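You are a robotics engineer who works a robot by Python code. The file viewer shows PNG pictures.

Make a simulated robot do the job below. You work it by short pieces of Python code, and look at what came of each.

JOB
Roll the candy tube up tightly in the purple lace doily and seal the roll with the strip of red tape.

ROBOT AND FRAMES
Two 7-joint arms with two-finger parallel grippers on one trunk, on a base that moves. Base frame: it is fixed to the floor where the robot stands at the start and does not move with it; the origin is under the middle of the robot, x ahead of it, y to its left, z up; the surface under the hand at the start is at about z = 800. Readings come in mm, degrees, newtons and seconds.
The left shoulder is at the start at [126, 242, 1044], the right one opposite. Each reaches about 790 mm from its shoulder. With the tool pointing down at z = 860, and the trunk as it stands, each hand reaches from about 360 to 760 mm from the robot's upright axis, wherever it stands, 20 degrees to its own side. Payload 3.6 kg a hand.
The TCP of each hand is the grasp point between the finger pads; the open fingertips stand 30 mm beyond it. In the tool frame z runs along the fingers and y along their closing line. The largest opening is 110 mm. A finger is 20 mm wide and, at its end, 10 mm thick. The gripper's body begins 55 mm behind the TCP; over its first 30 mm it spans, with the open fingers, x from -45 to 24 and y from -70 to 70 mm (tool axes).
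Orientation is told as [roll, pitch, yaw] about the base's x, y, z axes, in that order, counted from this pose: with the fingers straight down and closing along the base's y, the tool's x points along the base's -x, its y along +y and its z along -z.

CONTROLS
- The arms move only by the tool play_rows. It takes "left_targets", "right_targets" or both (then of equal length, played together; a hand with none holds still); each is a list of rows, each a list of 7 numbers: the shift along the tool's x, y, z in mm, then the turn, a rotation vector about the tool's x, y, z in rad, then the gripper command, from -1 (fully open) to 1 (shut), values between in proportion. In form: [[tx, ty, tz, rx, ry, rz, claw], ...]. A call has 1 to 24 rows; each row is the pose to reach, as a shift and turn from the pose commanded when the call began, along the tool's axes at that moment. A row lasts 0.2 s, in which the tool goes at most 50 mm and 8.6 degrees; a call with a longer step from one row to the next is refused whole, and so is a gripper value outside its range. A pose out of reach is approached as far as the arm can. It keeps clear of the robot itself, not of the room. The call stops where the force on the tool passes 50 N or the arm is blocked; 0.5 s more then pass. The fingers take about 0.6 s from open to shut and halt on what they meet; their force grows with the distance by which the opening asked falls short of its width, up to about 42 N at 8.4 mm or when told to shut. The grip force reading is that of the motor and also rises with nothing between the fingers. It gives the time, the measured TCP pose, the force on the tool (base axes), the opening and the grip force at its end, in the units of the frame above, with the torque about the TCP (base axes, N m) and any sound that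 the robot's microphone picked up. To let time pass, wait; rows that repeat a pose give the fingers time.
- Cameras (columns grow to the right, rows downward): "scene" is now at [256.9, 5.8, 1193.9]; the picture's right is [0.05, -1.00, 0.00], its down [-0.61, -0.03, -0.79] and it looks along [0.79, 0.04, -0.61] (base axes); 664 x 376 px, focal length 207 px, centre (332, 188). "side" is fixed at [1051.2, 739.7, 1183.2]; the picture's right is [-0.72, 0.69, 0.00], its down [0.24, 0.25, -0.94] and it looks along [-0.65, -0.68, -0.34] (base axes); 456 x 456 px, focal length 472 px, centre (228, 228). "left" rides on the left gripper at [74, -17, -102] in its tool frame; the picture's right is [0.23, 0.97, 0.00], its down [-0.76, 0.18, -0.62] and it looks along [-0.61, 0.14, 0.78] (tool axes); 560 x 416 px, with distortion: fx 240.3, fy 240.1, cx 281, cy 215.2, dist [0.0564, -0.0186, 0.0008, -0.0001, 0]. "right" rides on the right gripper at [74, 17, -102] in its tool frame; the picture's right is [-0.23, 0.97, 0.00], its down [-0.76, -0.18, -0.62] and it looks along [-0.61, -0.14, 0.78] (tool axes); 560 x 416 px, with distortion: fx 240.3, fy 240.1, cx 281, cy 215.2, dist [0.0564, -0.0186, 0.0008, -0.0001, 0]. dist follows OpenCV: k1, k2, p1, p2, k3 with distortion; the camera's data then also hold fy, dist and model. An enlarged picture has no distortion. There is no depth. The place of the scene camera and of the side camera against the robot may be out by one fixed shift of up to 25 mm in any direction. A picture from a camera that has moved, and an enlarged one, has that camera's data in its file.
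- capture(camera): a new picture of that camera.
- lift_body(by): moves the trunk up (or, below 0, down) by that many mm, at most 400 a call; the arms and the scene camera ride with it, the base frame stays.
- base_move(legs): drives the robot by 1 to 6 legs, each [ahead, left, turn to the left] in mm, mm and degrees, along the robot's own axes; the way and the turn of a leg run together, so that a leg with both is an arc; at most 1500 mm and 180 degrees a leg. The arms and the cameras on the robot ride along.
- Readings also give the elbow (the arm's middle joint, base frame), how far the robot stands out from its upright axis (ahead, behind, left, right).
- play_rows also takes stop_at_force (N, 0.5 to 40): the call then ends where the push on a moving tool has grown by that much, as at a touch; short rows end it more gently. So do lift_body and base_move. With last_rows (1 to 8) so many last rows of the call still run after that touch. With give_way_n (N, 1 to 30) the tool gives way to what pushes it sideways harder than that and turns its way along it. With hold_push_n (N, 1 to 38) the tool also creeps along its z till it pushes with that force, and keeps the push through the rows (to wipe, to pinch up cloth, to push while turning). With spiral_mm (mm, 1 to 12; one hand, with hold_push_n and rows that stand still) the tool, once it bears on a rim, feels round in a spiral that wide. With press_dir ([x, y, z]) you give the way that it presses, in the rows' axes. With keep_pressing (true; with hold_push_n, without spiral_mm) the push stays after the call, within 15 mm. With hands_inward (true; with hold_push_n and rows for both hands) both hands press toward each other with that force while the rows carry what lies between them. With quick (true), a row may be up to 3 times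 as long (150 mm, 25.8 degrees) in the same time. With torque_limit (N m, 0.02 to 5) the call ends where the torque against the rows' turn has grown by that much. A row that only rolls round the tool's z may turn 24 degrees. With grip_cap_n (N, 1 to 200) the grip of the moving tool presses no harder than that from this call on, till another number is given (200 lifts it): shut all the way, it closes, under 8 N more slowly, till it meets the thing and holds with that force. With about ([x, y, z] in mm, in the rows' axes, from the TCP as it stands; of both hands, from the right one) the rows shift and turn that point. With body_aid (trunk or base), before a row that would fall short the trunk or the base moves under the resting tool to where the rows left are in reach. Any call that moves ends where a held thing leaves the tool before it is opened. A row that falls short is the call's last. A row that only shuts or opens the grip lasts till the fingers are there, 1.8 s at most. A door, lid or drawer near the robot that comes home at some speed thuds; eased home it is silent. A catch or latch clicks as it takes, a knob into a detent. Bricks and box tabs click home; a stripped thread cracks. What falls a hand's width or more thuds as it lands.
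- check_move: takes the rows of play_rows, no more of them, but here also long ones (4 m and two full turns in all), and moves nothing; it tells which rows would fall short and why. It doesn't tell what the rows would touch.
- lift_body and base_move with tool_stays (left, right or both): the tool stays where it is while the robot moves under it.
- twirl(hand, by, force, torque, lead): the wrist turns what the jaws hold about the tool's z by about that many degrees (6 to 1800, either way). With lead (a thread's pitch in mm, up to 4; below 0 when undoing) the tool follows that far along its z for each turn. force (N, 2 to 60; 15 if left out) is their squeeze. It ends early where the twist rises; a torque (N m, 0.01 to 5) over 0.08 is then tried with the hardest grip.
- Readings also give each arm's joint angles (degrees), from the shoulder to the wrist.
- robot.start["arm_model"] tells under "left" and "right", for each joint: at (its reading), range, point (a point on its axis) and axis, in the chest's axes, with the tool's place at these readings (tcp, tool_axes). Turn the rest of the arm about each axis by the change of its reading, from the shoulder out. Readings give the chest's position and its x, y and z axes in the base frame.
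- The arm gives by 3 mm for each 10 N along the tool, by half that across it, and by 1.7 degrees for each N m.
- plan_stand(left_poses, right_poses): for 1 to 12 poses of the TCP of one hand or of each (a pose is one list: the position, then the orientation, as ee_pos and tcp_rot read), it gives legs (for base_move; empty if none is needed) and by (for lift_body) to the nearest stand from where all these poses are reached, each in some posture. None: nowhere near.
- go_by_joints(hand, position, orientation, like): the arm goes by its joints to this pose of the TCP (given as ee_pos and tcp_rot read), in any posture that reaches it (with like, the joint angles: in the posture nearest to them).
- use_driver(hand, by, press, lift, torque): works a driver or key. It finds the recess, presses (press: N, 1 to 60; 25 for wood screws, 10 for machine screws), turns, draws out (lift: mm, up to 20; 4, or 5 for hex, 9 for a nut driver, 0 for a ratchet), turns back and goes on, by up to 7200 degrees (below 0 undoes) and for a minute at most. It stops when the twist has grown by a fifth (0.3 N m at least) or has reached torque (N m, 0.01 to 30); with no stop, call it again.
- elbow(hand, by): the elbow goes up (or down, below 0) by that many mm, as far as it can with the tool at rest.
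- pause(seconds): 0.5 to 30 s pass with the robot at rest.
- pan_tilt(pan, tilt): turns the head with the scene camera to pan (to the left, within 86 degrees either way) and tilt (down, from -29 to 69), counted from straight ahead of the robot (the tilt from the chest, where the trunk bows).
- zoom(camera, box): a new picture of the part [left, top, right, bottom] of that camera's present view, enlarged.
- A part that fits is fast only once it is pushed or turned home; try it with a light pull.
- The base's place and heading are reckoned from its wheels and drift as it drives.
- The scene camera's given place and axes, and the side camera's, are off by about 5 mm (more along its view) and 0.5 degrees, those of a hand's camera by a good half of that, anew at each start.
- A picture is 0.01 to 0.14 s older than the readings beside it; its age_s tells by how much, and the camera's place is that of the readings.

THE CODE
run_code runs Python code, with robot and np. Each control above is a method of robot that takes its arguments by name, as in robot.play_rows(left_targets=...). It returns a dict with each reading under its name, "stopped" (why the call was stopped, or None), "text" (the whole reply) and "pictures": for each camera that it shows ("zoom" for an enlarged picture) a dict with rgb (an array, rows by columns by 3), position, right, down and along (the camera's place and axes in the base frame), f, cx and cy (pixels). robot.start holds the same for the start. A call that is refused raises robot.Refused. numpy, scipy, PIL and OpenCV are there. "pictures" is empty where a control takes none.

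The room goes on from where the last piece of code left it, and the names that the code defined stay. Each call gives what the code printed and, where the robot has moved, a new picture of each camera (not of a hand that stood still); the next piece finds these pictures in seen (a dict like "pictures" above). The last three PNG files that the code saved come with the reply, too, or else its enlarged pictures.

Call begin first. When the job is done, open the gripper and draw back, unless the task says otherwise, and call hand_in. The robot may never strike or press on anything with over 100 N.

Request:
begin()

```text
The code runs in /workdir/runs/start0.
time_s: 0.0
left_ee_pos: [370.9, 439.0, 1033.0]
left_tcp_rot: [0.0, 0.0, 0.0]
left_force: [-0.1, 0.0, 0.3]
left_wrist_torque: [-0.03, -0.01, 0.01]
left_grip_width: 109.9
left_grip_force: 0.1
left_joint angles: [42.9, 108.9, -2.3, 117.5, 163.2, -128.7, 72.0]
left_elbow: [109.6, 538.1, 1149.4]
right_ee_pos: [347.6, 10.4, 1145.4]
right_tcp_rot: [0.0, 0.1, 0.0]
right_force: [0.5, -0.7, -0.5]
right_wrist_torque: [0.0, -0.01, 0.05]
right_grip_width: 110.0
right_grip_force: 0.1
right_joint angles: [150.9, 10.7, -79.4, 96.2, -88.5, 125.4, -129.9]
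right_elbow: [349.2, -268.5, 1263.6]
trunk travel left (down, up): [-163.0, 600.0]
robot x, y, heading: [-0.2, 1.0, -0.1]
stands out: [425.0, 284.0, 611.0, 328.0]
chest position: [106.4, -0.5, 1049.5]
chest axes: [[0.9549, -0.0001, -0.2969], [0.0, 1.0, -0.0002], [0.2969, 0.0002, 0.9549]]
head pan, tilt: [2.9, 37.7]
at 0 s; pictures: scene, right, left, side
```

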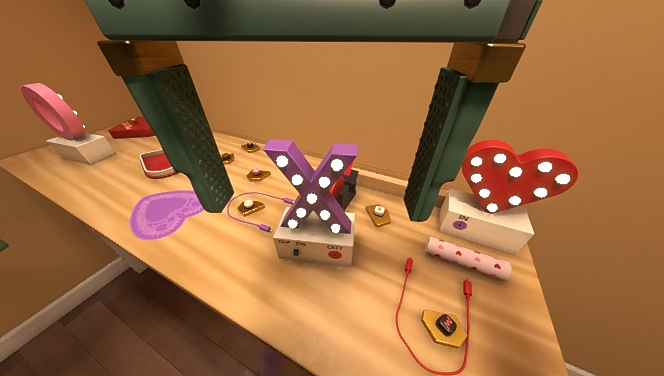

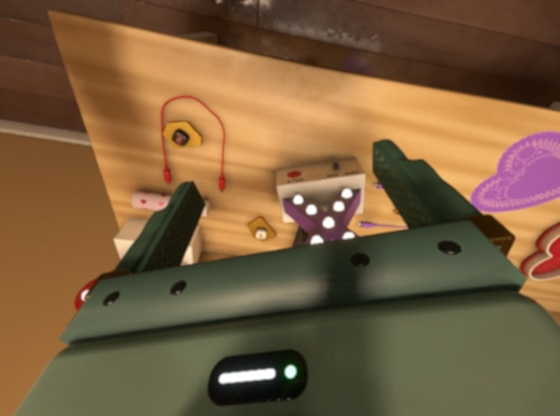

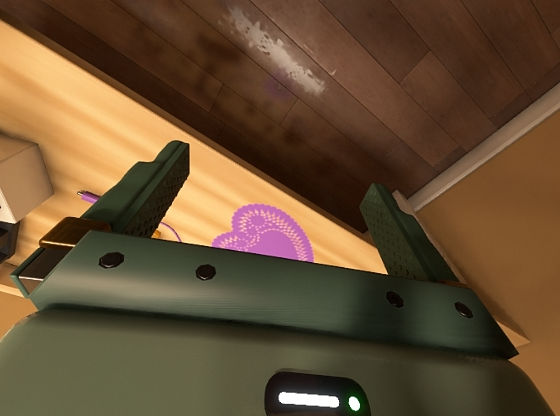

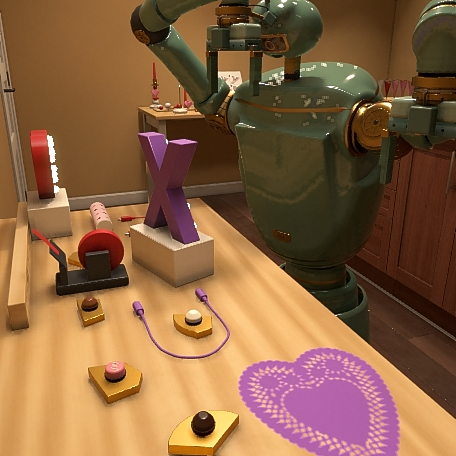

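```python
import numpy as np, cv2, json
from PIL import Image
print({k:v for k,v in robot.start.items() if k not in ('pictures','text')})
def save(p,name,scale=1):
    im=Image.fromarray(np.asarray(p['rgb']).astype(np.uint8))
    if scale!=1: im=im.resize((int(im.width*scale),int(im.height*scale)),Image.LANCZOS)
    im.save(name)
r=robot.zoom(camera='side',box=[0,170,170,340]); save(r['pictures']['zoom'],'a.png'); print({k:v for k,v in r['pictures']['zoom'].items() if k!='rgb'}, r['pictures']['zoom']['rgb'].shape)
r=robot.zoom(camera='side',box=[220,300,420,456]); save(r['pictures']['zoom'],'b.png')
r=robot.zoom(camera='scene',box=[380,180,560,320]); save(r['pictures']['zoom'],'c.png')
```

```text
{'stopped': None, 'time_s': 0.0, 'left_ee_pos': [370.9, 439.0, 1033.0], 'left_tcp_rot': [0.0, 0.0, 0.0], 'left_force': [-0.1, 0.0, 0.3], 'left_wrist_torque': [-0.03, -0.01, 0.01], 'left_grip_width': 109.9, 'left_grip_force': 0.1, 'left_joint angles': [42.9, 108.9, -2.3, 117.5, 163.2, -128.7, 72.0], 'left_elbow': [109.6, 538.1, 1149.4], 'right_ee_pos': [347.6, 10.4, 1145.4], 'right_tcp_rot': [0.0, 0.1, 0.0], 'right_force': [0.5, -0.7, -0.5], 'right_wrist_torque': [0.0, -0.01, 0.05], 'right_grip_width': 110.0, 'right_grip_force': 0.1, 'right_joint angles': [150.9, 10.7, -79.4, 96.2, -88.5, 125.4, -129.9], 'right_elbow': [349.2, -268.5, 1263.6], 'trunk travel left (down, up)': [-163.0, 600.0], 'robot x, y, heading': [-0.2, 1.0, -0.1], 'stands out': [425.0, 284.0, 611.0, 328.0], 'chest position': [106.4, -0.5, 1049.5], 'chest axes': [[0.9549, -0.0001, -0.2969], [0.0, 1.0, -0.0002], [0.2969, 0.0002, 0.9549]], 'head pan, tilt': [2.9, 37.7], 'arm_model': {'left': {'at': [42.92, 108.94, -2.26, 117.49, 163.23, -128.71, 72.05], 'range': [[-66.0, 170.0], [-23.0, 147.0], [-147.0, 147.0],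 [2.0, 144.0], [-164.0, 164.0], [-164.0, 164.0], [-172.0, 172.0]], 'point': [[19.3, 173.5, 0.2], [19.3, 241.5, 0.2], [-1.4, 330.0, 22.4], [-27.6, 537.0, 93.4], [48.1, 522.4, 151.7], [199.6, 439.1, 243.7], [216.0, 439.1, 191.2]], 'axis': [[0.0001, -1.0, -0.0002], [0.7319, -0.0001, 0.6814], [0.2212, -0.9458, -0.2378], [0.6152, 0.3245, -0.7185], [-0.7734, 0.4253, -0.47], [-0.9351, -0.2674, 0.2326], [-0.2974, -0.0001, 0.9548]], 'slides': [False, False, False, False, False, False, False], 'tcp': [256.1, 439.1, 62.3], 'tool_axes': [[-0.9548, -0.0006, -0.2974], [-0.0006, 1.0, 0.0], [0.2974, 0.0001, -0.9548]]}, 'right': {'at': [150.87, 10.65, -79.4, 96.15, -88.48, 125.4, -129.93], 'range': [[-66.0, 170.0], [-23.0, 147.0], [-147.0, 147.0], [2.0, 144.0], [-164.0, 164.0], [-164.0, 164.0], [-172.0, 172.0]], 'point': [[19.4, -173.9, 0.1], [19.4, -241.9, 0.1], [64.1, -259.2, 80.5], [166.4, -271.5, 275.2], [168.6, -183.5, 315.2], [144.5, 8.5, 345.6], [160.8, 8.5, 293.0]], 'axis': [[0.0001, -1.0, -0.0002], [0.8738, 0.0001, -0.4863], [0.4779, -0.185, 0.8587], [-0.8754, -0.181, 0.4482], [-0.1233, 0.9802, 0.155], [-0.4864, 0.5557, -0.6742], [0.2962, 0.0004, -0.9551]], 'slides': [False, False, False, False, False, False, False], 'tcp': [200.8, 8.5, 164.1], 'tool_axes': [[-0.9551, -0.0004, -0.2962], [-0.0005, 1.0, 0.0003], [0.2962, 0.0004, -0.9551]]}}}
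{'position': array([1051.2,  739.7, 1183.2]), 'right': array([-0.7193,  0.6947,  0.    ]), 'down': array([ 0.2375,  0.2458, -0.9398]), 'along': array([-0.6529, -0.6759, -0.3418]), 'f': 1265.6, 'cx': 611.6, 'cy': 155.6, 'age_s': 0.071} (456, 456, 3)
at 0 s; pictures: a.png, b.png, c.png
```

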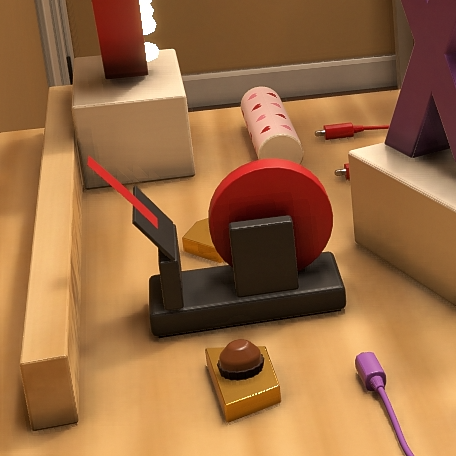

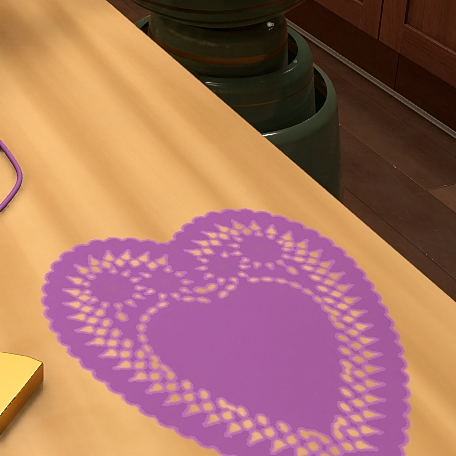

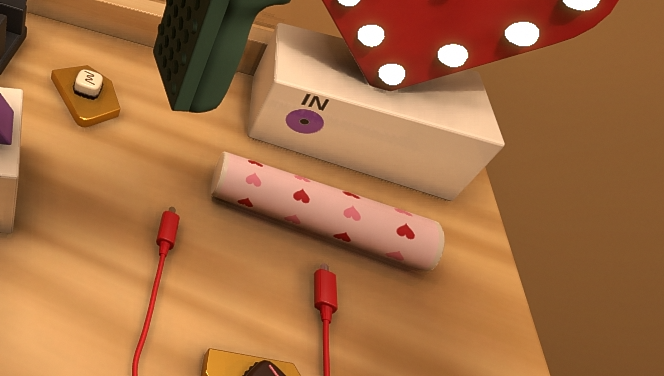

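```python
from scipy.spatial.transform import Rotation as Rot
np.set_printoptions(precision=1,suppress=True)
def ray(p,u,v):
    if 'dist' in p and p['dist'] is not None and np.any(np.array(p['dist'])!=0):
        K=np.array([[p['f'],0,p['cx']],[0,p.get('fy',p['f']),p['cy']],[0,0,1.]])
        x,y=cv2.undistortPoints(np.array([[[u,v]]],float),K,np.array(p['dist'],float))[0,0]
    else:
        x=(u-p['cx'])/p['f']; y=(v-p['cy'])/p.get('fy',p['f'])
    d=np.array(p['right'])*x+np.array(p['down'])*y+np.array(p['along'])
    return np.array(p['position'],float), d/np.linalg.norm(d)
def onz(p,u,v,z=800):
    o,d=ray(p,u,v); return o+d*(z-o[2])/d[2]
def tri(*obs):
    A=np.zeros((3,3));b=np.zeros(3);rs=[]
    for p,u,v in obs:
        o,d=ray(p,u,v); M=np.eye(3)-np.outer(d,d); A+=M; b+=M@o; rs.append((o,M))
    x=np.linalg.solve(A,b); return x,[round(float(np.linalg.norm(M@(x-o))),1) for o,M in rs]
def proj(p,X):
    X=np.atleast_2d(np.array(X,float))-np.array(p['position'])
    c=np.stack([X@np.array(p['right']),X@np.array(p['down']),X@np.array(p['along'])],1)
    x=c[:,0]/c[:,2];y=c[:,1]/c[:,2]
    if 'dist' in p and p['dist'] is not None:
        k1,k2,p1,p2,k3=p['dist']; r2=x*x+y*y; s=1+k1*r2+k2*r2*r2+k3*r2**3
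        x,y=x*s+2*p1*x*y+p2*(r2+2*x*x), y*s+p1*(r2+2*y*y)+2*p2*x*y
    return np.stack([x*p['f']+p['cx'],y*p.get('fy',p['f'])+p['cy']],1)
S=robot.start['pictures']; 
print({k:v for k,v in S['left'].items() if k!='rgb'})
sc=S['scene']; sd=S['side']
for n,(u,v) in dict(tabL=(0,158),tabfront=(320,376),tabR=(566,376),tabR2=(528,245),doily=(165,213),dtip=(133,238),tubeL=(430,248),tubeR=(510,272),xb1=(276,262),xb2=(352,266),hb1=(438,229),hb2=(517,252)).items():
    print(n,onz(sc,u,v))
for n,(u,v) in dict(doily=(325,405),notch=(298,366),disp1=(57,295),disp2=(129,286),rail=(18,329),xb=(180,286),xb2=(213,275),xb3=(132,261),edge1=(456,423),edge2=(200,200)).items():
    print('side',n,onz(sd,u,v))
def ortho(p,x0,x1,y0,y1,z=800,s=1.0):
    # picture: up = +x, left=+y
    xs=np.arange(x1,x0,-1/s); ys=np.arange(y1,y0,-1/s)
    X,Y=np.meshgrid(xs,ys,indexing='ij')
    uv=proj(p,np.stack([X.ravel(),Y.ravel(),np.full(X.size,z)],1)).reshape(X.shape+(2,)).astype(np.float32)
    return cv2.remap(np.asarray(p['rgb']).astype(np.uint8),uv[...,0],uv[...,1],cv2.INTER_CUBIC)
Image.fromarray(ortho(sc,200,1200,-450,1100,800,0.7)).save('a.png')
Image.fromarray(ortho(sd,200,1200,-450,1100,800,0.7)).save('b.png')
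```

```text
{'position': array([ 299.3,  421.5, 1134.8]), 'right': array([-0.2,  1. , -0. ]), 'down': array([0.8, 0.2, 0.6]), 'along': array([ 0.6,  0.1, -0.8]), 'f': 240.3, 'cx': 281.0, 'cy': 215.2, 'fy': 240.1, 'dist': array([ 0.1, -0. ,  0. , -0. ,  0. ]), 'model': 'radial', 'age_s': 0.035}
tabL [ 887.4 1308.2  800. ]
tabfront [325.4  26.4 800. ]
tabR [ 343.3 -325.1  800. ]
tabR2 [ 574.7 -428.2  800. ]
doily [632.5 474.3 800. ]
dtip [547.8 492.5 800. ]
tubeL [ 554.9 -201.1  800. ]
tubeR [ 504.  -345.3  800. ]
xb1 [502.2 137.4 800. ]
xb2 [501.1 -23.7 800. ]
hb1 [ 612.8 -238.9  800. ]
hb2 [ 554.  -390.7  800. ]
side doily [658.4 496.4 800. ]
side notch [622.4 428.4 800. ]
side disp1 [762.2  19.9 800. ]
side disp2 [655.1  76.5 800. ]
side rail [852.3  81.6 800. ]
side xb [589.9 139.5 800. ]
side xb2 [517.6 147.  800. ]
side xb3 [590.5 -12.6 800. ]
side edge1 [577.7 614.5 800. ]
side edge2 [ 214.8 -240.6  800. ]
at 0 s; pictures: a.png, b.png
```

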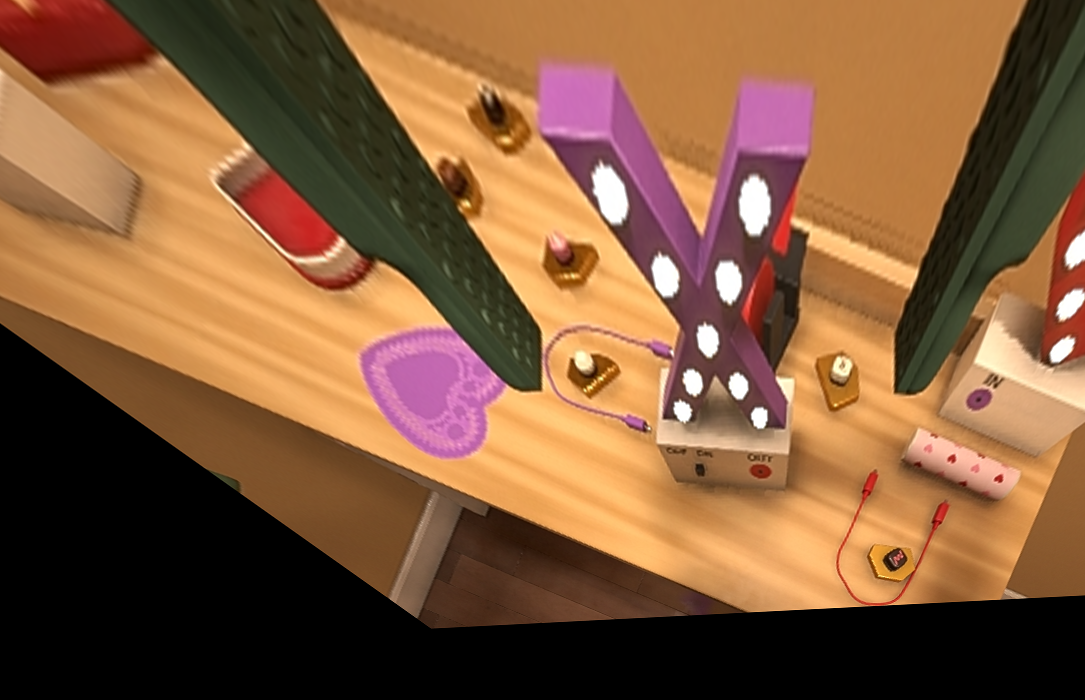

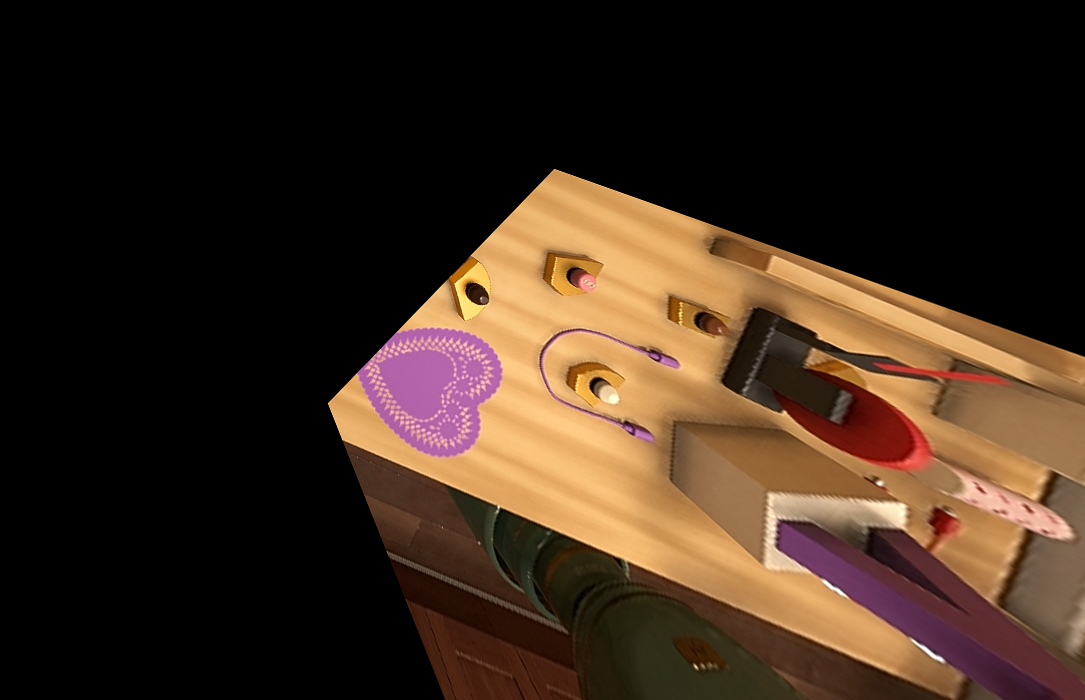

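```python
R0=np.diag([-1.,1,-1])
def Rm(rpy): return Rot.from_euler('xyz',rpy,degrees=True).as_matrix()@R0
def rpy_of(R): return Rot.from_matrix(R@R0.T).as_euler('xyz',degrees=True)
ST=dict(robot.start)
GR={'left':-1.,'right':-1.}
def upd(r):
    for k,v in r.items():
        if k not in('pictures',): ST[k]=v
    return r
def pose(h): return np.array(ST[h+'_ee_pos'],float),Rm(ST[h+'_tcp_rot'])
def brief(r=None):
    r=r or ST
    s=f"t={r.get('time_s')} stop={r.get('stopped')}"
    for h in('left','right'):
        if h+'_ee_pos' in r: s+=f"\n {h}: p={r[h+'_ee_pos']} r={r[h+'_tcp_rot']} F={r[h+'_force']} w={r[h+'_grip_width']} gf={r[h+'_grip_force']}"
    print(s)
def rows_to(h,wps,step=40,astep=7.5,start=None):
    # wps: list of (pos,R,grip) in base frame ; returns rows
    p0,R0_=start if start is not None else pose(h)
    rows=[];pc,Rc=p0,R0_
    for p,R,g in wps:
        p=pc if p is None else np.array(p,float); R=Rc if R is None else R
        rv=Rot.from_matrix(Rc.T@R).as_rotvec()
        n=max(1,int(np.ceil(max(np.linalg.norm(p-pc)/step,np.degrees(np.linalg.norm(rv))/astep))))
        for i in range(1,n+1):
            t=i/n; pp=pc+(p-pc)*t; RR=Rc@Rot.from_rotvec(rv*t).as_matrix()
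            rows.append(list(R0_.T@(pp-p0))+list(Rot.from_matrix(R0_.T@RR).as_rotvec())+[g])
        pc,Rc=p,R
    return [[float(x) for x in r] for r in rows]
def move(h,p=None,R=None,g=None,step=40,astep=7.5,check=False,quiet=False,**kw):
    if g is None: g=GR[h]
    if R is not None and np.array(R).shape==(3,): R=Rm(R)
    p0,Rr=pose(h)
    p=p0 if p is None else np.array(p,float); R=Rr if R is None else R
    while True:
        rows=rows_to(h,[(p,R,g)],step,astep)
        if check:
            r=robot.check_move(**{h+'_targets':rows[:24]}); print(r['text']); return r
        r=upd(robot.play_rows(**{h+'_targets':rows[:24]},**kw)); GR[h]=g
        if len(rows)<=24 or r['stopped']: break
    if not quiet: brief(r)
    return r
r=move('right',[330,-250,1140],[0,0,-23])
print(r['text'])
```

```text
t=2.0 stop=None
 left: p=[371.0, 439.3, 1032.8] r=[-0.1, 0.0, 0.0] F=[-0.2, -0.2, -0.5] w=109.9 gf=0.0
 right: p=[332.6, -250.2, 1141.8] r=[0.0, 0.1, -23.1] F=[-0.4, 0.3, 0.5] w=110.0 gf=0.1
time_s: 2.0
left_ee_pos: [371.0, 439.3, 1032.8]
left_tcp_rot: [-0.1, 0.0, 0.0]
left_force: [-0.2, -0.2, -0.5]
left_wrist_torque: [0.0, -0.01, -0.01]
left_grip_width: 109.9
left_grip_force: 0.0
left_joint angles: [42.9, 109.0, -2.3, 117.5, 163.3, -128.7, 72.0]
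left_elbow: [109.6, 538.1, 1149.4]
right_ee_pos: [332.6, -250.2, 1141.8]
right_tcp_rot: [0.0, 0.1, -23.1]
right_force: [-0.4, 0.3, 0.5]
right_wrist_torque: [0.01, -0.01, -0.01]
right_grip_width: 110.0
right_grip_force: 0.1
right_joint angles: [161.3, 57.9, -89.5, 119.5, -99.5, 148.3, -144.6]
right_elbow: [235.3, -491.3, 1199.5]
right joints allow a turn about the tool's z of: [320.0, -20.0]
trunk travel left (down, up): [-163.0, 600.0]
robot x, y, heading: [-0.2, 1.0, -0.1]
stands out: [426.0, 284.0, 611.0, 554.0]
chest position: [106.5, -0.3, 1049.5]
chest axes: [[0.9549, 0.0, -0.297], [-0.0001, 1.0, -0.0003], [0.297, 0.0003, 0.9549]]
head pan, tilt: [2.9, 37.7]
at 2 s; pictures: scene, right, side
```

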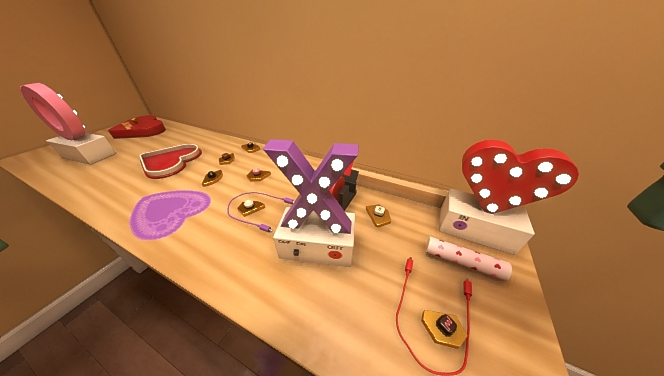

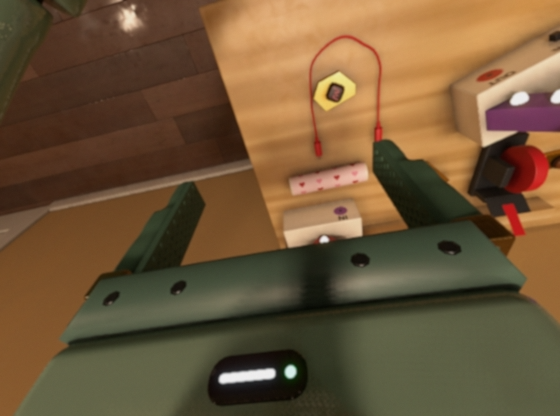

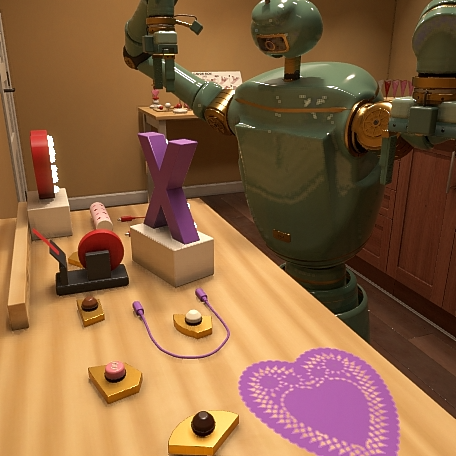

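```python
def zoom(cam,box,name=None,scale=1):
    r=robot.zoom(camera=cam,box=[float(b) for b in box]); p=r['pictures']['zoom']
    if name: save(p,name,scale)
    return p
zt_r=zoom('right',[270,135,390,225],'a.png')
zd_r=zoom('right',[450,130,560,250],'b.png')
zdo=zoom('scene',[110,170,230,250],'c.png',1.5)
zt_s=zoom('scene',[410,220,530,290])
zs_side=zoom('side',[20,215,100,295])
```

```text
at 2 s; pictures: a.png, b.png, c.png
```

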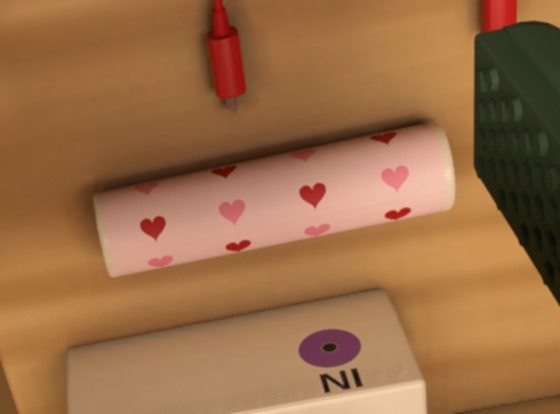

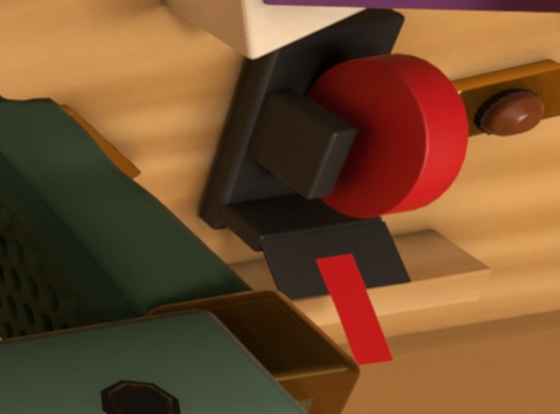

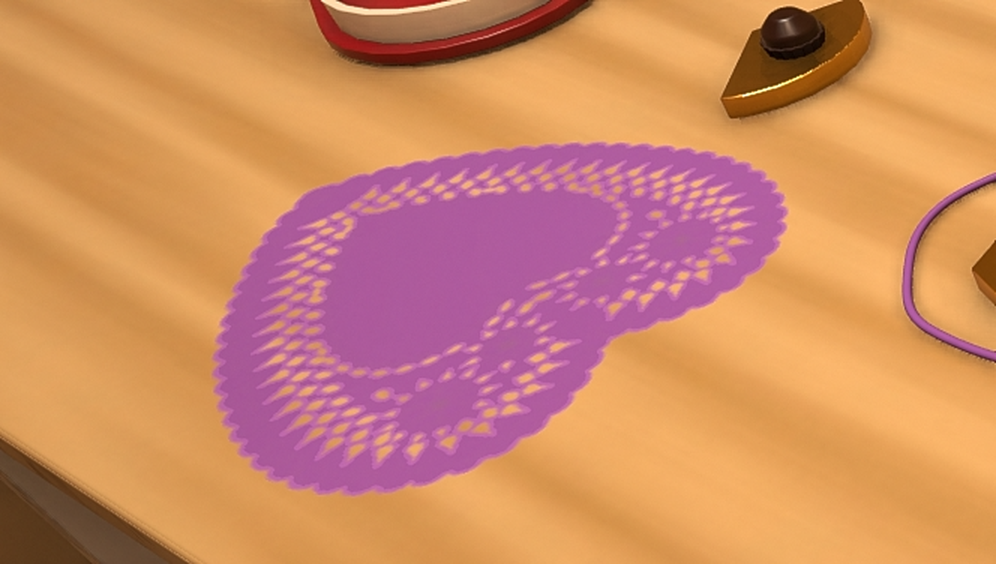

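```python
save(zt_s,'a.png'); save(zs_side,'b.png',1.5); zt_side=zoom('side',[65,180,141,256],'c.png')
```

```text
at 2 s; pictures: a.png, b.png, c.png
```

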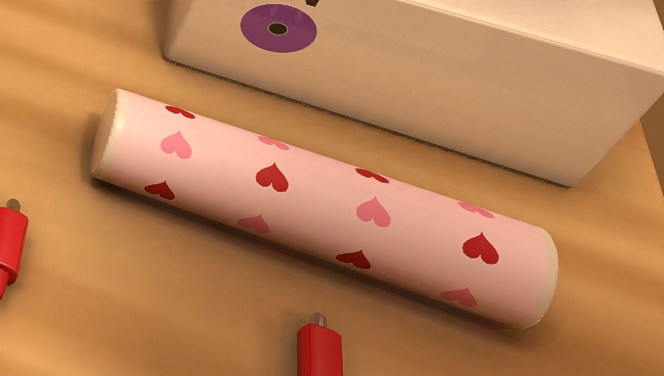

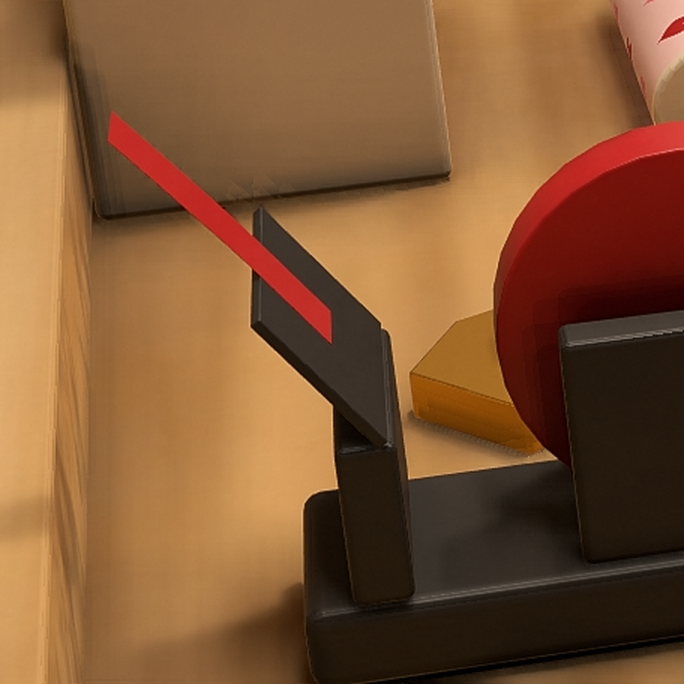

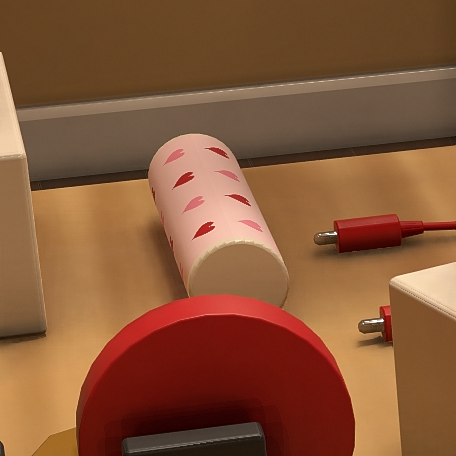

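```python
s=1/1.5
tp={}
tp['tipL']=tri((zd_r,392,360),(zs_side,108*s,141*s))
tp['tipR']=tri((zd_r,360,364),(zs_side,113*s,112*s))
tp['rootL']=tri((zd_r,351,254),(zs_side,332*s,343*s))
tp['rootR']=tri((zd_r,317,259),(zs_side,331*s,310*s))
tp['plTopL']=tri((zd_r,410,282),(zs_side,251*s,324*s))
tp['plTopR']=tri((zd_r,285,298),(zs_side,254*s,210*s))
tp['plBotL']=tri((zd_r,386,220),(zs_side,388*s,444*s))
for k,v in tp.items(): print(k,v)
print('tube',tri((zt_r,447,165),(zt_s,106,135),(zt_side,238,280)),tri((zt_r,104,236),(zt_s,542,280)))
for z in (815,818):
    print(z,onz(zt_r,445,165,z),onz(zt_r,104,236,z),onz(zt_s,106,135,z),onz(zt_s,542,280,z))
print('diam', np.linalg.norm(onz(zt_r,270,159,817)-onz(zt_r,286,243,817)))
Image.fromarray(ortho(zdo,520,780,350,620,800,3)).save('a.png')
```

```text
tipL (array([773.5, -28.6, 909.6]), [6.0, 6.0])
tipR (array([766.3, -42.9, 910.1]), [5.9, 5.9])
rootL (array([741.9, -12.6, 861.4]), [6.5, 6.5])
rootR (array([734.4, -28.4, 861.7]), [6.4, 6.4])
plTopL (array([763.4,   2.9, 876.6]), [6.0, 6.0])
plTopR (array([736.2, -53.9, 877. ]), [5.4, 5.4])
plBotL (array([744.1,  12.9, 847.7]), [6.5, 6.5])
tube (array([ 549.6, -196.7,  814.9]), [8.7, 5.8, 5.6]) (array([ 509.9, -352.8,  788.9]), [0.7, 0.7])
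815 [ 552.7 -205.6  815. ] [ 495.4 -344.4  815. ] [ 551.1 -190.9  815. ] [ 494.3 -329.8  815. ]
818 [ 550.7 -205.6  818. ] [ 493.8 -343.4  818. ] [ 548.7 -189.3  818. ] [ 492.5 -327.1  818. ]
diam 43.75033723682273
at 2 s; pictures: a.png
```

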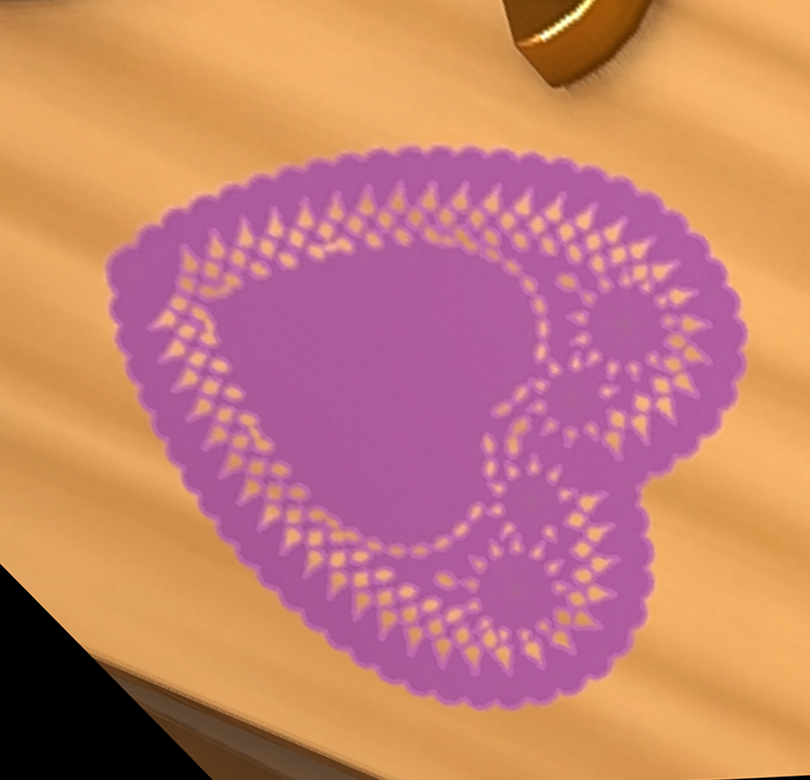

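```python
print('lamp top', tri((sc,268,141),(sd,160,143)), tri((sc,358,144),(sd,138,133)))
r=upd(robot.base_move(legs=[[-30,0,0],[0,0,-23]])); print(r['text'])
```

```text
lamp top (array([ 598.6,  129.3, 1044.3]), [13.4, 13.4]) (array([ 554. ,  -18.9, 1049.8]), [1.6, 1.6])
time_s: 4.1
left_ee_pos: [482.4, 258.9, 1032.4]
left_tcp_rot: [0.0, 0.0, -23.1]
left_force: [-0.9, -0.5, 0.0]
left_wrist_torque: [-0.02, -0.01, -0.02]
left_grip_width: 109.9
left_grip_force: 0.0
left_joint angles: [42.8, 109.0, -2.2, 117.5, 163.3, -128.7, 72.0]
left_elbow: [279.9, 452.4, 1145.6]
right_ee_pos: [174.1, -360.6, 1141.3]
right_tcp_rot: [0.1, 0.0, -46.3]
right_force: [-0.2, 0.3, 0.2]
right_wrist_torque: [-0.02, 0.05, 0.01]
right_grip_width: 110.0
right_grip_force: 0.0
right_joint angles: [161.4, 58.0, -89.5, 119.7, -99.6, 148.4, -144.7]
right_elbow: [-6.5, -542.9, 1198.0]
trunk travel left (down, up): [-163.0, 600.0]
robot x, y, heading: [-31.4, 2.6, -23.2]
stands out: [426.0, 312.0, 611.0, 554.0]
chest position: [67.2, -43.0, 1049.3]
chest axes: [[0.8779, -0.3758, -0.2968], [0.3934, 0.9194, -0.0005], [0.2731, -0.1163, 0.9549]]
head pan, tilt: [2.9, 37.7]
at 4 s; pictures: scene, right, left, side
```

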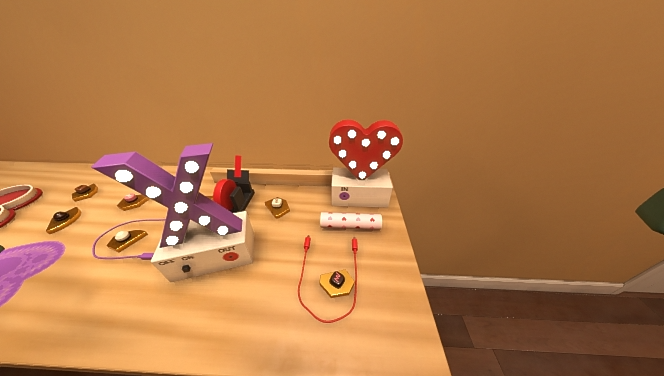

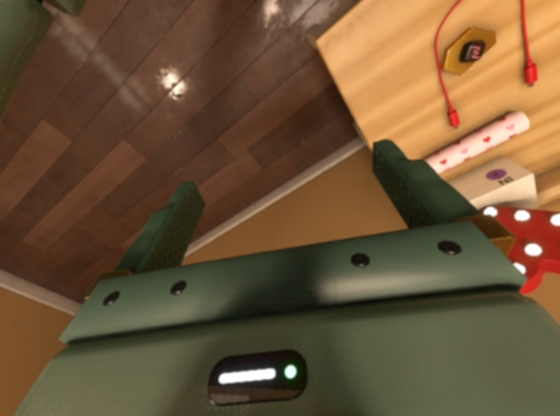

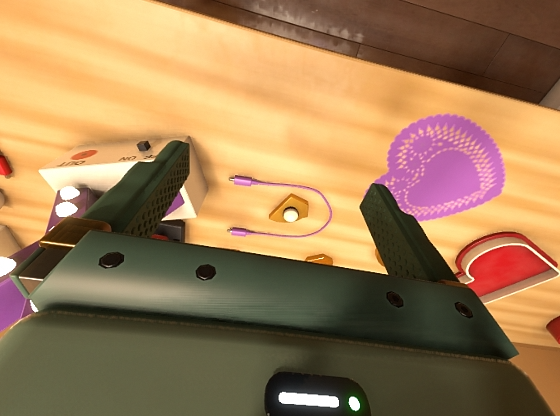

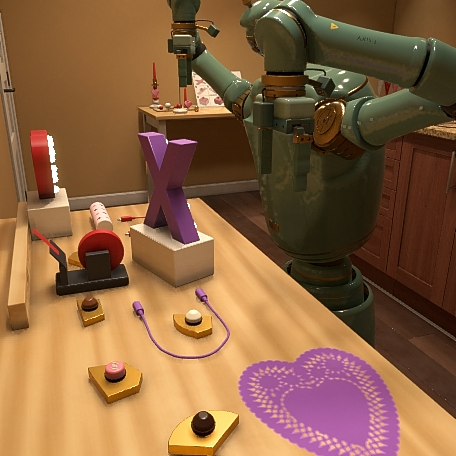

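```python
TH=-22.8
TR=Rot.from_euler('z',TH,degrees=True).as_matrix()   # table->base
def B(p): return TR@np.array(p,float)
def T(p): return (TR.T@np.array(p,float).T).T
def tpose(h):
    p,R=pose(h); return T(p),TR.T@R
def tcam(p):
    q=dict(p)
    for k in('position','right','down','along'): q[k]=T(p[k])
    return q
def brief(r=None):
    r=r or ST
    s=f"t={r.get('time_s')} stop={r.get('stopped')}"
    for h in('left','right'):
        if h+'_ee_pos' in r:
            s+=f"\n {h}: p={T(r[h+'_ee_pos'])} r={rpy_of(TR.T@Rm(r[h+'_tcp_rot']))} F={T(r[h+'_force'])} w={r[h+'_grip_width']} gf={r[h+'_grip_force']} q={np.round(r[h+'_joint angles']).astype(int)}"
    print(s)
def mv(h,p=None,R=None,g=None,**kw):
    if R is not None:
        R=np.array(R,float)
        if R.shape==(3,): R=Rm(R)
        R=TR@R
    return move(h,None if p is None else B(p),R,g,**kw)
def tz(cam,box,name=None,scale=1): return tcam(zoom(cam,box,name,scale))
def cap(cam):
    r=robot.capture(camera=cam); return tcam(r['pictures'][cam])
brief()
z=tz('side',[215,30,375,190],'a.png',2)
L=tcam(seen['left']); SC=tcam(seen['scene']); RC=tcam(seen['right'])
zl=tz('left',[360,100,520,235],'b.png',1.5)
Image.fromarray(ortho(L,250,650,400,900,800,2)).save('c.png')
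```

```text
t=4.1 stop=None
 left: p=[ 344.4  425.6 1032.4] r=[ 0.   0.  -0.3] F=[-0.6 -0.8  0. ] w=109.9 gf=0.0 q=[  43  109   -2  118  163 -129   72]
 right: p=[ 300.2 -265.  1141.3] r=[  0.1   0.  -23.5] F=[-0.3  0.2  0.2] w=110.0 gf=0.0 q=[ 161   58  -90  120 -100  148 -145]
at 4 s; pictures: a.png, b.png, c.png
```

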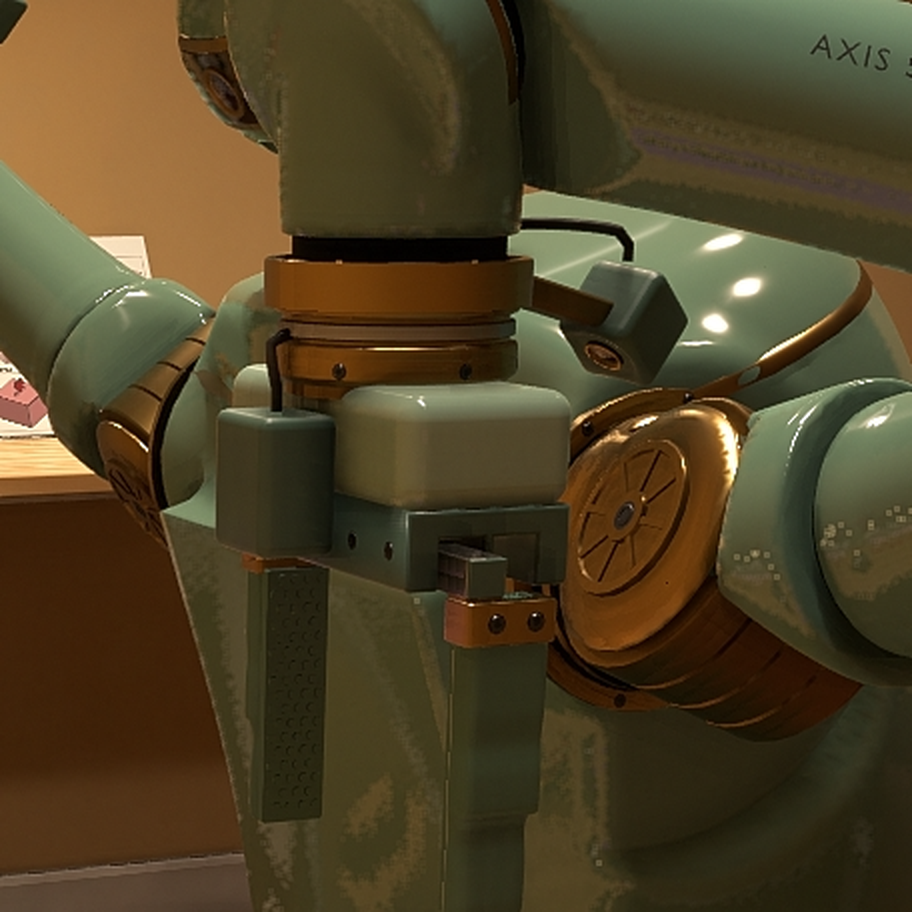

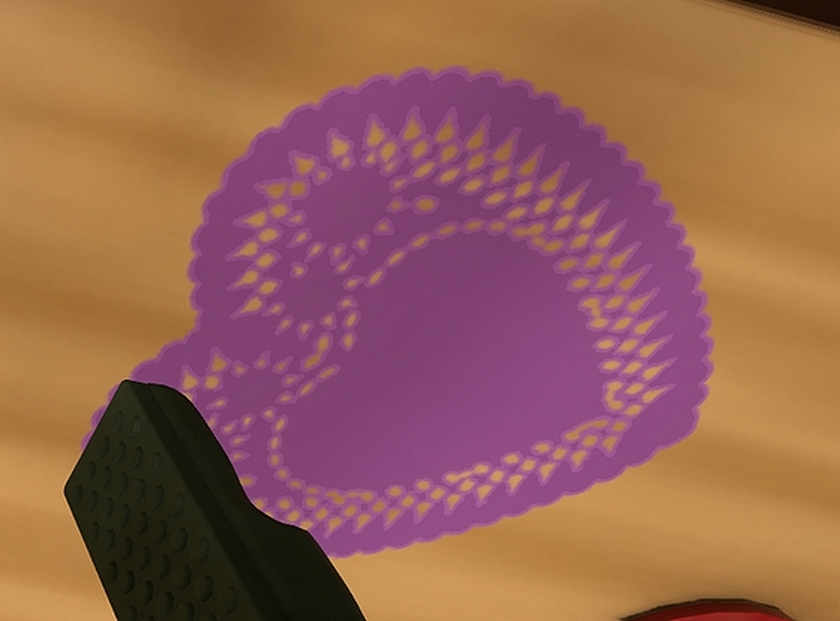

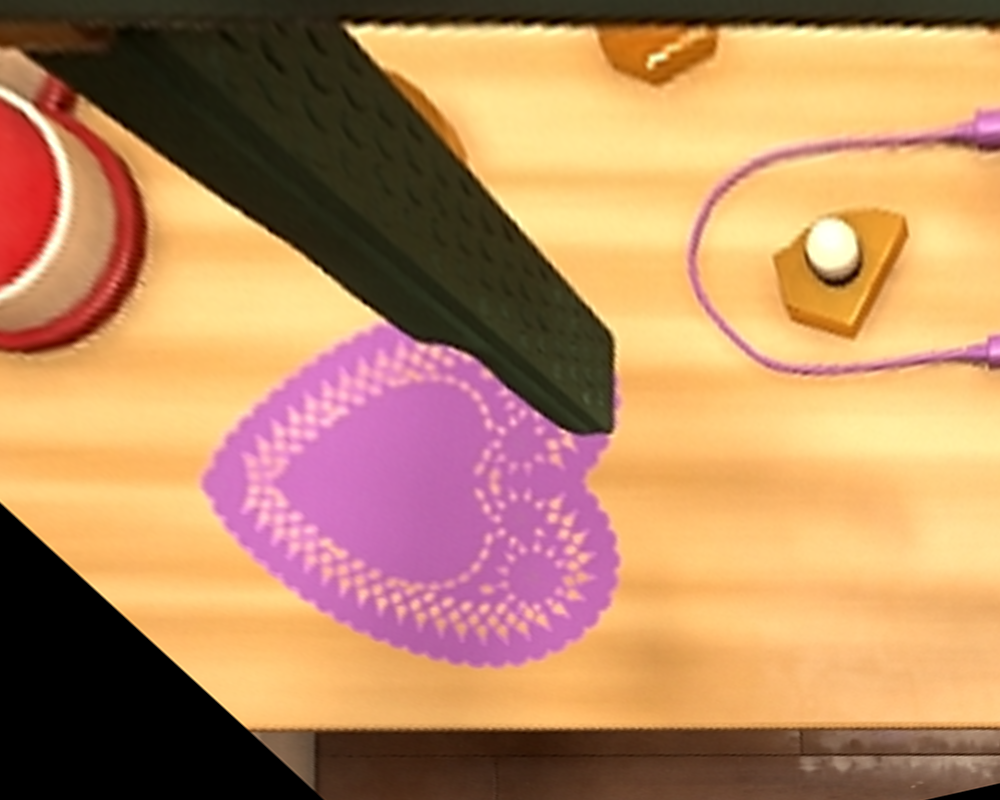

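```python
def gw(w): return float(np.clip(1-2*w/110,-1,1))
mv('right',[450,-120,1100],[0,0,-90],g=gw(66))
mv('right',[560,-50,960],[0,0,-90])
RC=cap('right')
Image.fromarray(ortho(RC,450,750,-200,150,818,2.5)).save('a.png')
```

```text
t=6.5 stop=None
 left: p=[ 343.9  425.5 1032.7] r=[ 0.  -0.1 -0.3] F=[ 0.5 -0.3 -0.1] w=109.9 gf=0.0 q=[  43  109   -2  118  163 -129   72]
 right: p=[ 447.5 -120.5 1097.9] r=[ -0.   -0.1 -89.8] F=[-0.3  0.7 -0.5] w=65.5 gf=0.0 q=[ 140   27  -87   95 -108  132  -67]
t=8.0 stop=None
 left: p=[ 344.   425.8 1032.7] r=[ 0.  -0.1 -0.3] F=[-0.8  0.1 -0.1] w=109.9 gf=0.1 q=[  43  109   -2  118  163 -129   72]
 right: p=[562.7 -48.2 959.7] r=[ -0.1  -0.1 -90.1] F=[-0.6 -0.5  0.5] w=65.5 gf=0.0 q=[ 122   11  -93   72 -114  116  -68]
at 8 s; pictures: scene, right, side, a.png
```

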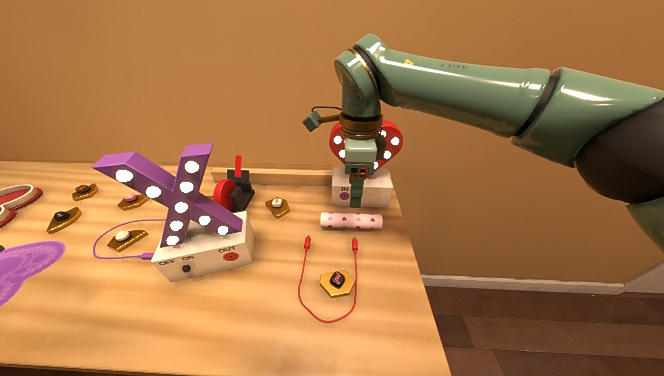

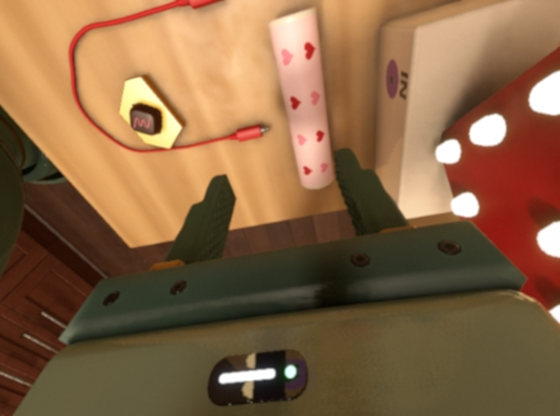

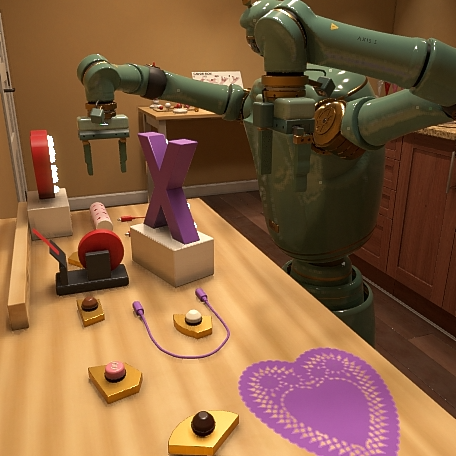

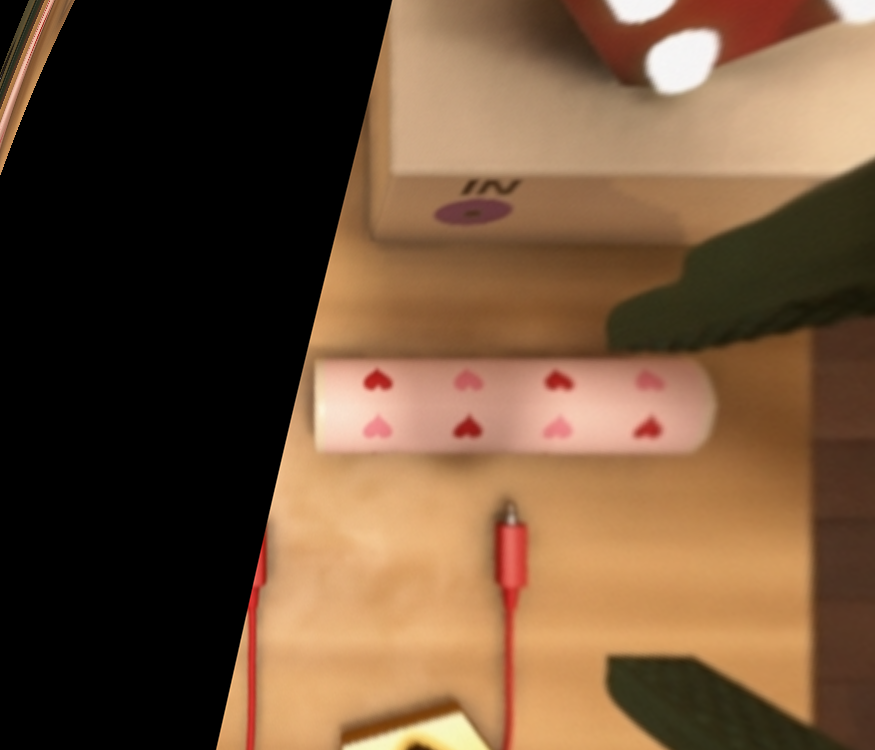

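```python
mv('right',[588,-36,885],[0,0,-90],g=gw(56))
r=mv('right',[588,-36,838],[0,0,-90],step=10,stop_at_force=5)
z=tz('right',[180,60,420,240],'a.png')
```

```text
t=9.5 stop=None
 left: p=[ 344.   425.7 1032.5] r=[ 0.  -0.1 -0.3] F=[ 0.2 -0.2  1. ] w=109.9 gf=0.1 q=[  43  109   -2  118  163 -129   72]
 right: p=[585.2 -36.1 886.3] r=[  0.2   0.1 -89.7] F=[0.2 0.1 0.5] w=55.7 gf=0.1 q=[ 114    7  -95   65 -116  108  -67]
t=11.9 stop=None
 left: p=[ 344.   425.7 1032.5] r=[ 0.  -0.1 -0.3] F=[-0.4  0.9 -0.7] w=109.9 gf=0.1 q=[  43  109   -2  118  163 -129   72]
 right: p=[589.4 -35.8 838.8] r=[  0.2   0.  -90.2] F=[ 0.6 -0.1 -0.1] w=55.7 gf=0.0 q=[ 108    6  -95   64 -120  104  -65]
at 12 s; pictures: scene, right, side, a.png
```

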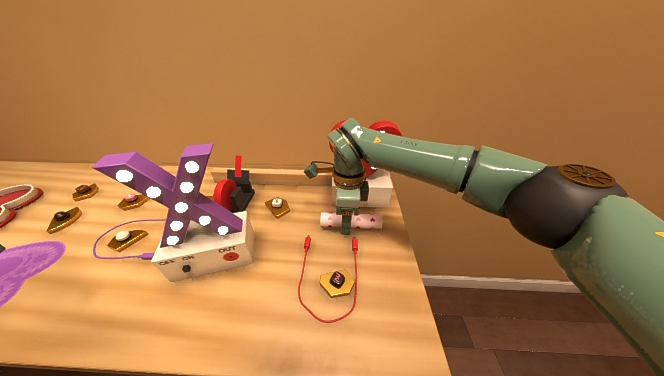

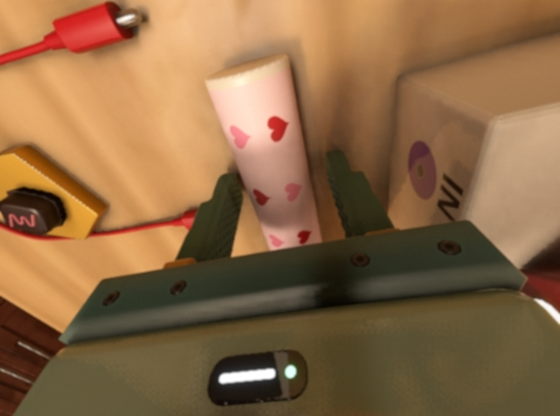

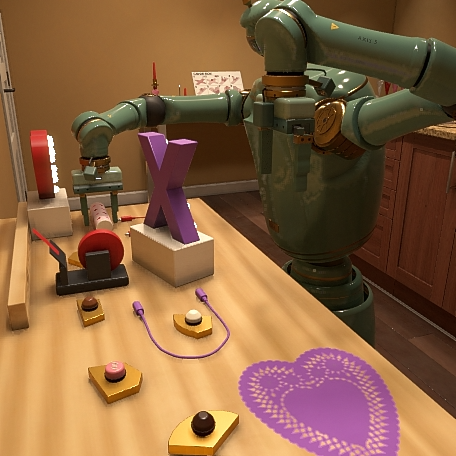

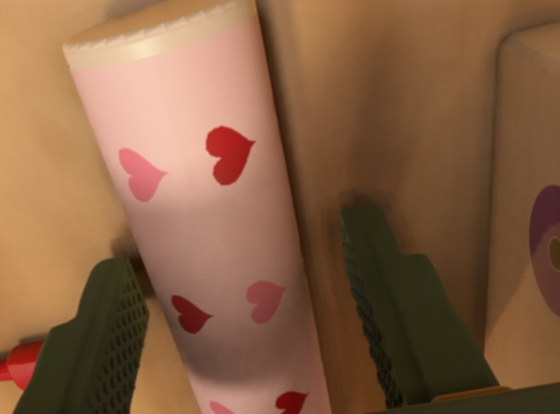

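```python
mv('right',[587,-36,836],[0,0,-90])
def grip(h,g,cap=None,n=3):
    kw={} if cap is None else dict(grip_cap_n=cap)
    r=upd(robot.play_rows(**{h+'_targets':[[0,0,0,0,0,0,g]]*n},**kw)); GR[h]=g; brief(r); return r
F0=upd(robot.pause(seconds=1))['right_force']
grip('right',1,cap=10,n=6)
mv('right',[575,-36,920],[0,0,-90],step=20)
print(F0,upd(robot.pause(seconds=2))['right_force'])
```

```text
t=12.3 stop=None
 left: p=[ 344.1  425.6 1032.5] r=[ 0.  -0.1 -0.3] F=[ 0.1  0.1 -0.1] w=109.9 gf=0.0 q=[  43  109   -2  118  163 -129   72]
 right: p=[587.1 -36.3 836.6] r=[ -0.5  -0.2 -90.2] F=[0.1 0.8 0.5] w=55.7 gf=0.0 q=[ 108    7  -95   64 -120  104  -65]
t=15.9 stop=None
 left: p=[ 343.9  425.6 1032.5] r=[ 0.  -0.1 -0.3] F=[-0.8  0.6 -0.7] w=109.9 gf=0.0 q=[  43  109   -2  118  163 -129   72]
 right: p=[587.3 -35.3 837.6] r=[ -0.2  -0.1 -90.2] F=[ 1.6 -0.4  2.6] w=39.0 gf=5.9 q=[ 108    7  -95   65 -120  104  -65]
t=17.8 stop=stopped in row 5 (right hand): the held thing left the tool; the commanded pose is now the measured one
 left: p=[ 344.   425.7 1032.5] r=[ 0.  -0.1 -0.3] F=[-1.4 -0.3 -1.2] w=109.9 gf=0.2 q=[  43  109   -2  118  163 -129   72]
 right: p=[575.7 -38.  918.6] r=[ -0.1   0.1 -89.6] F=[ 0.3 -0.4 -0.3] w=22.8 gf=0.1 q=[ 117    8  -94   68 -116  111  -67]
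[-1.0, -0.4, 0.4] [-0.3, 0.2, 0.2]
at 20 s; pictures: scene, right, side
```

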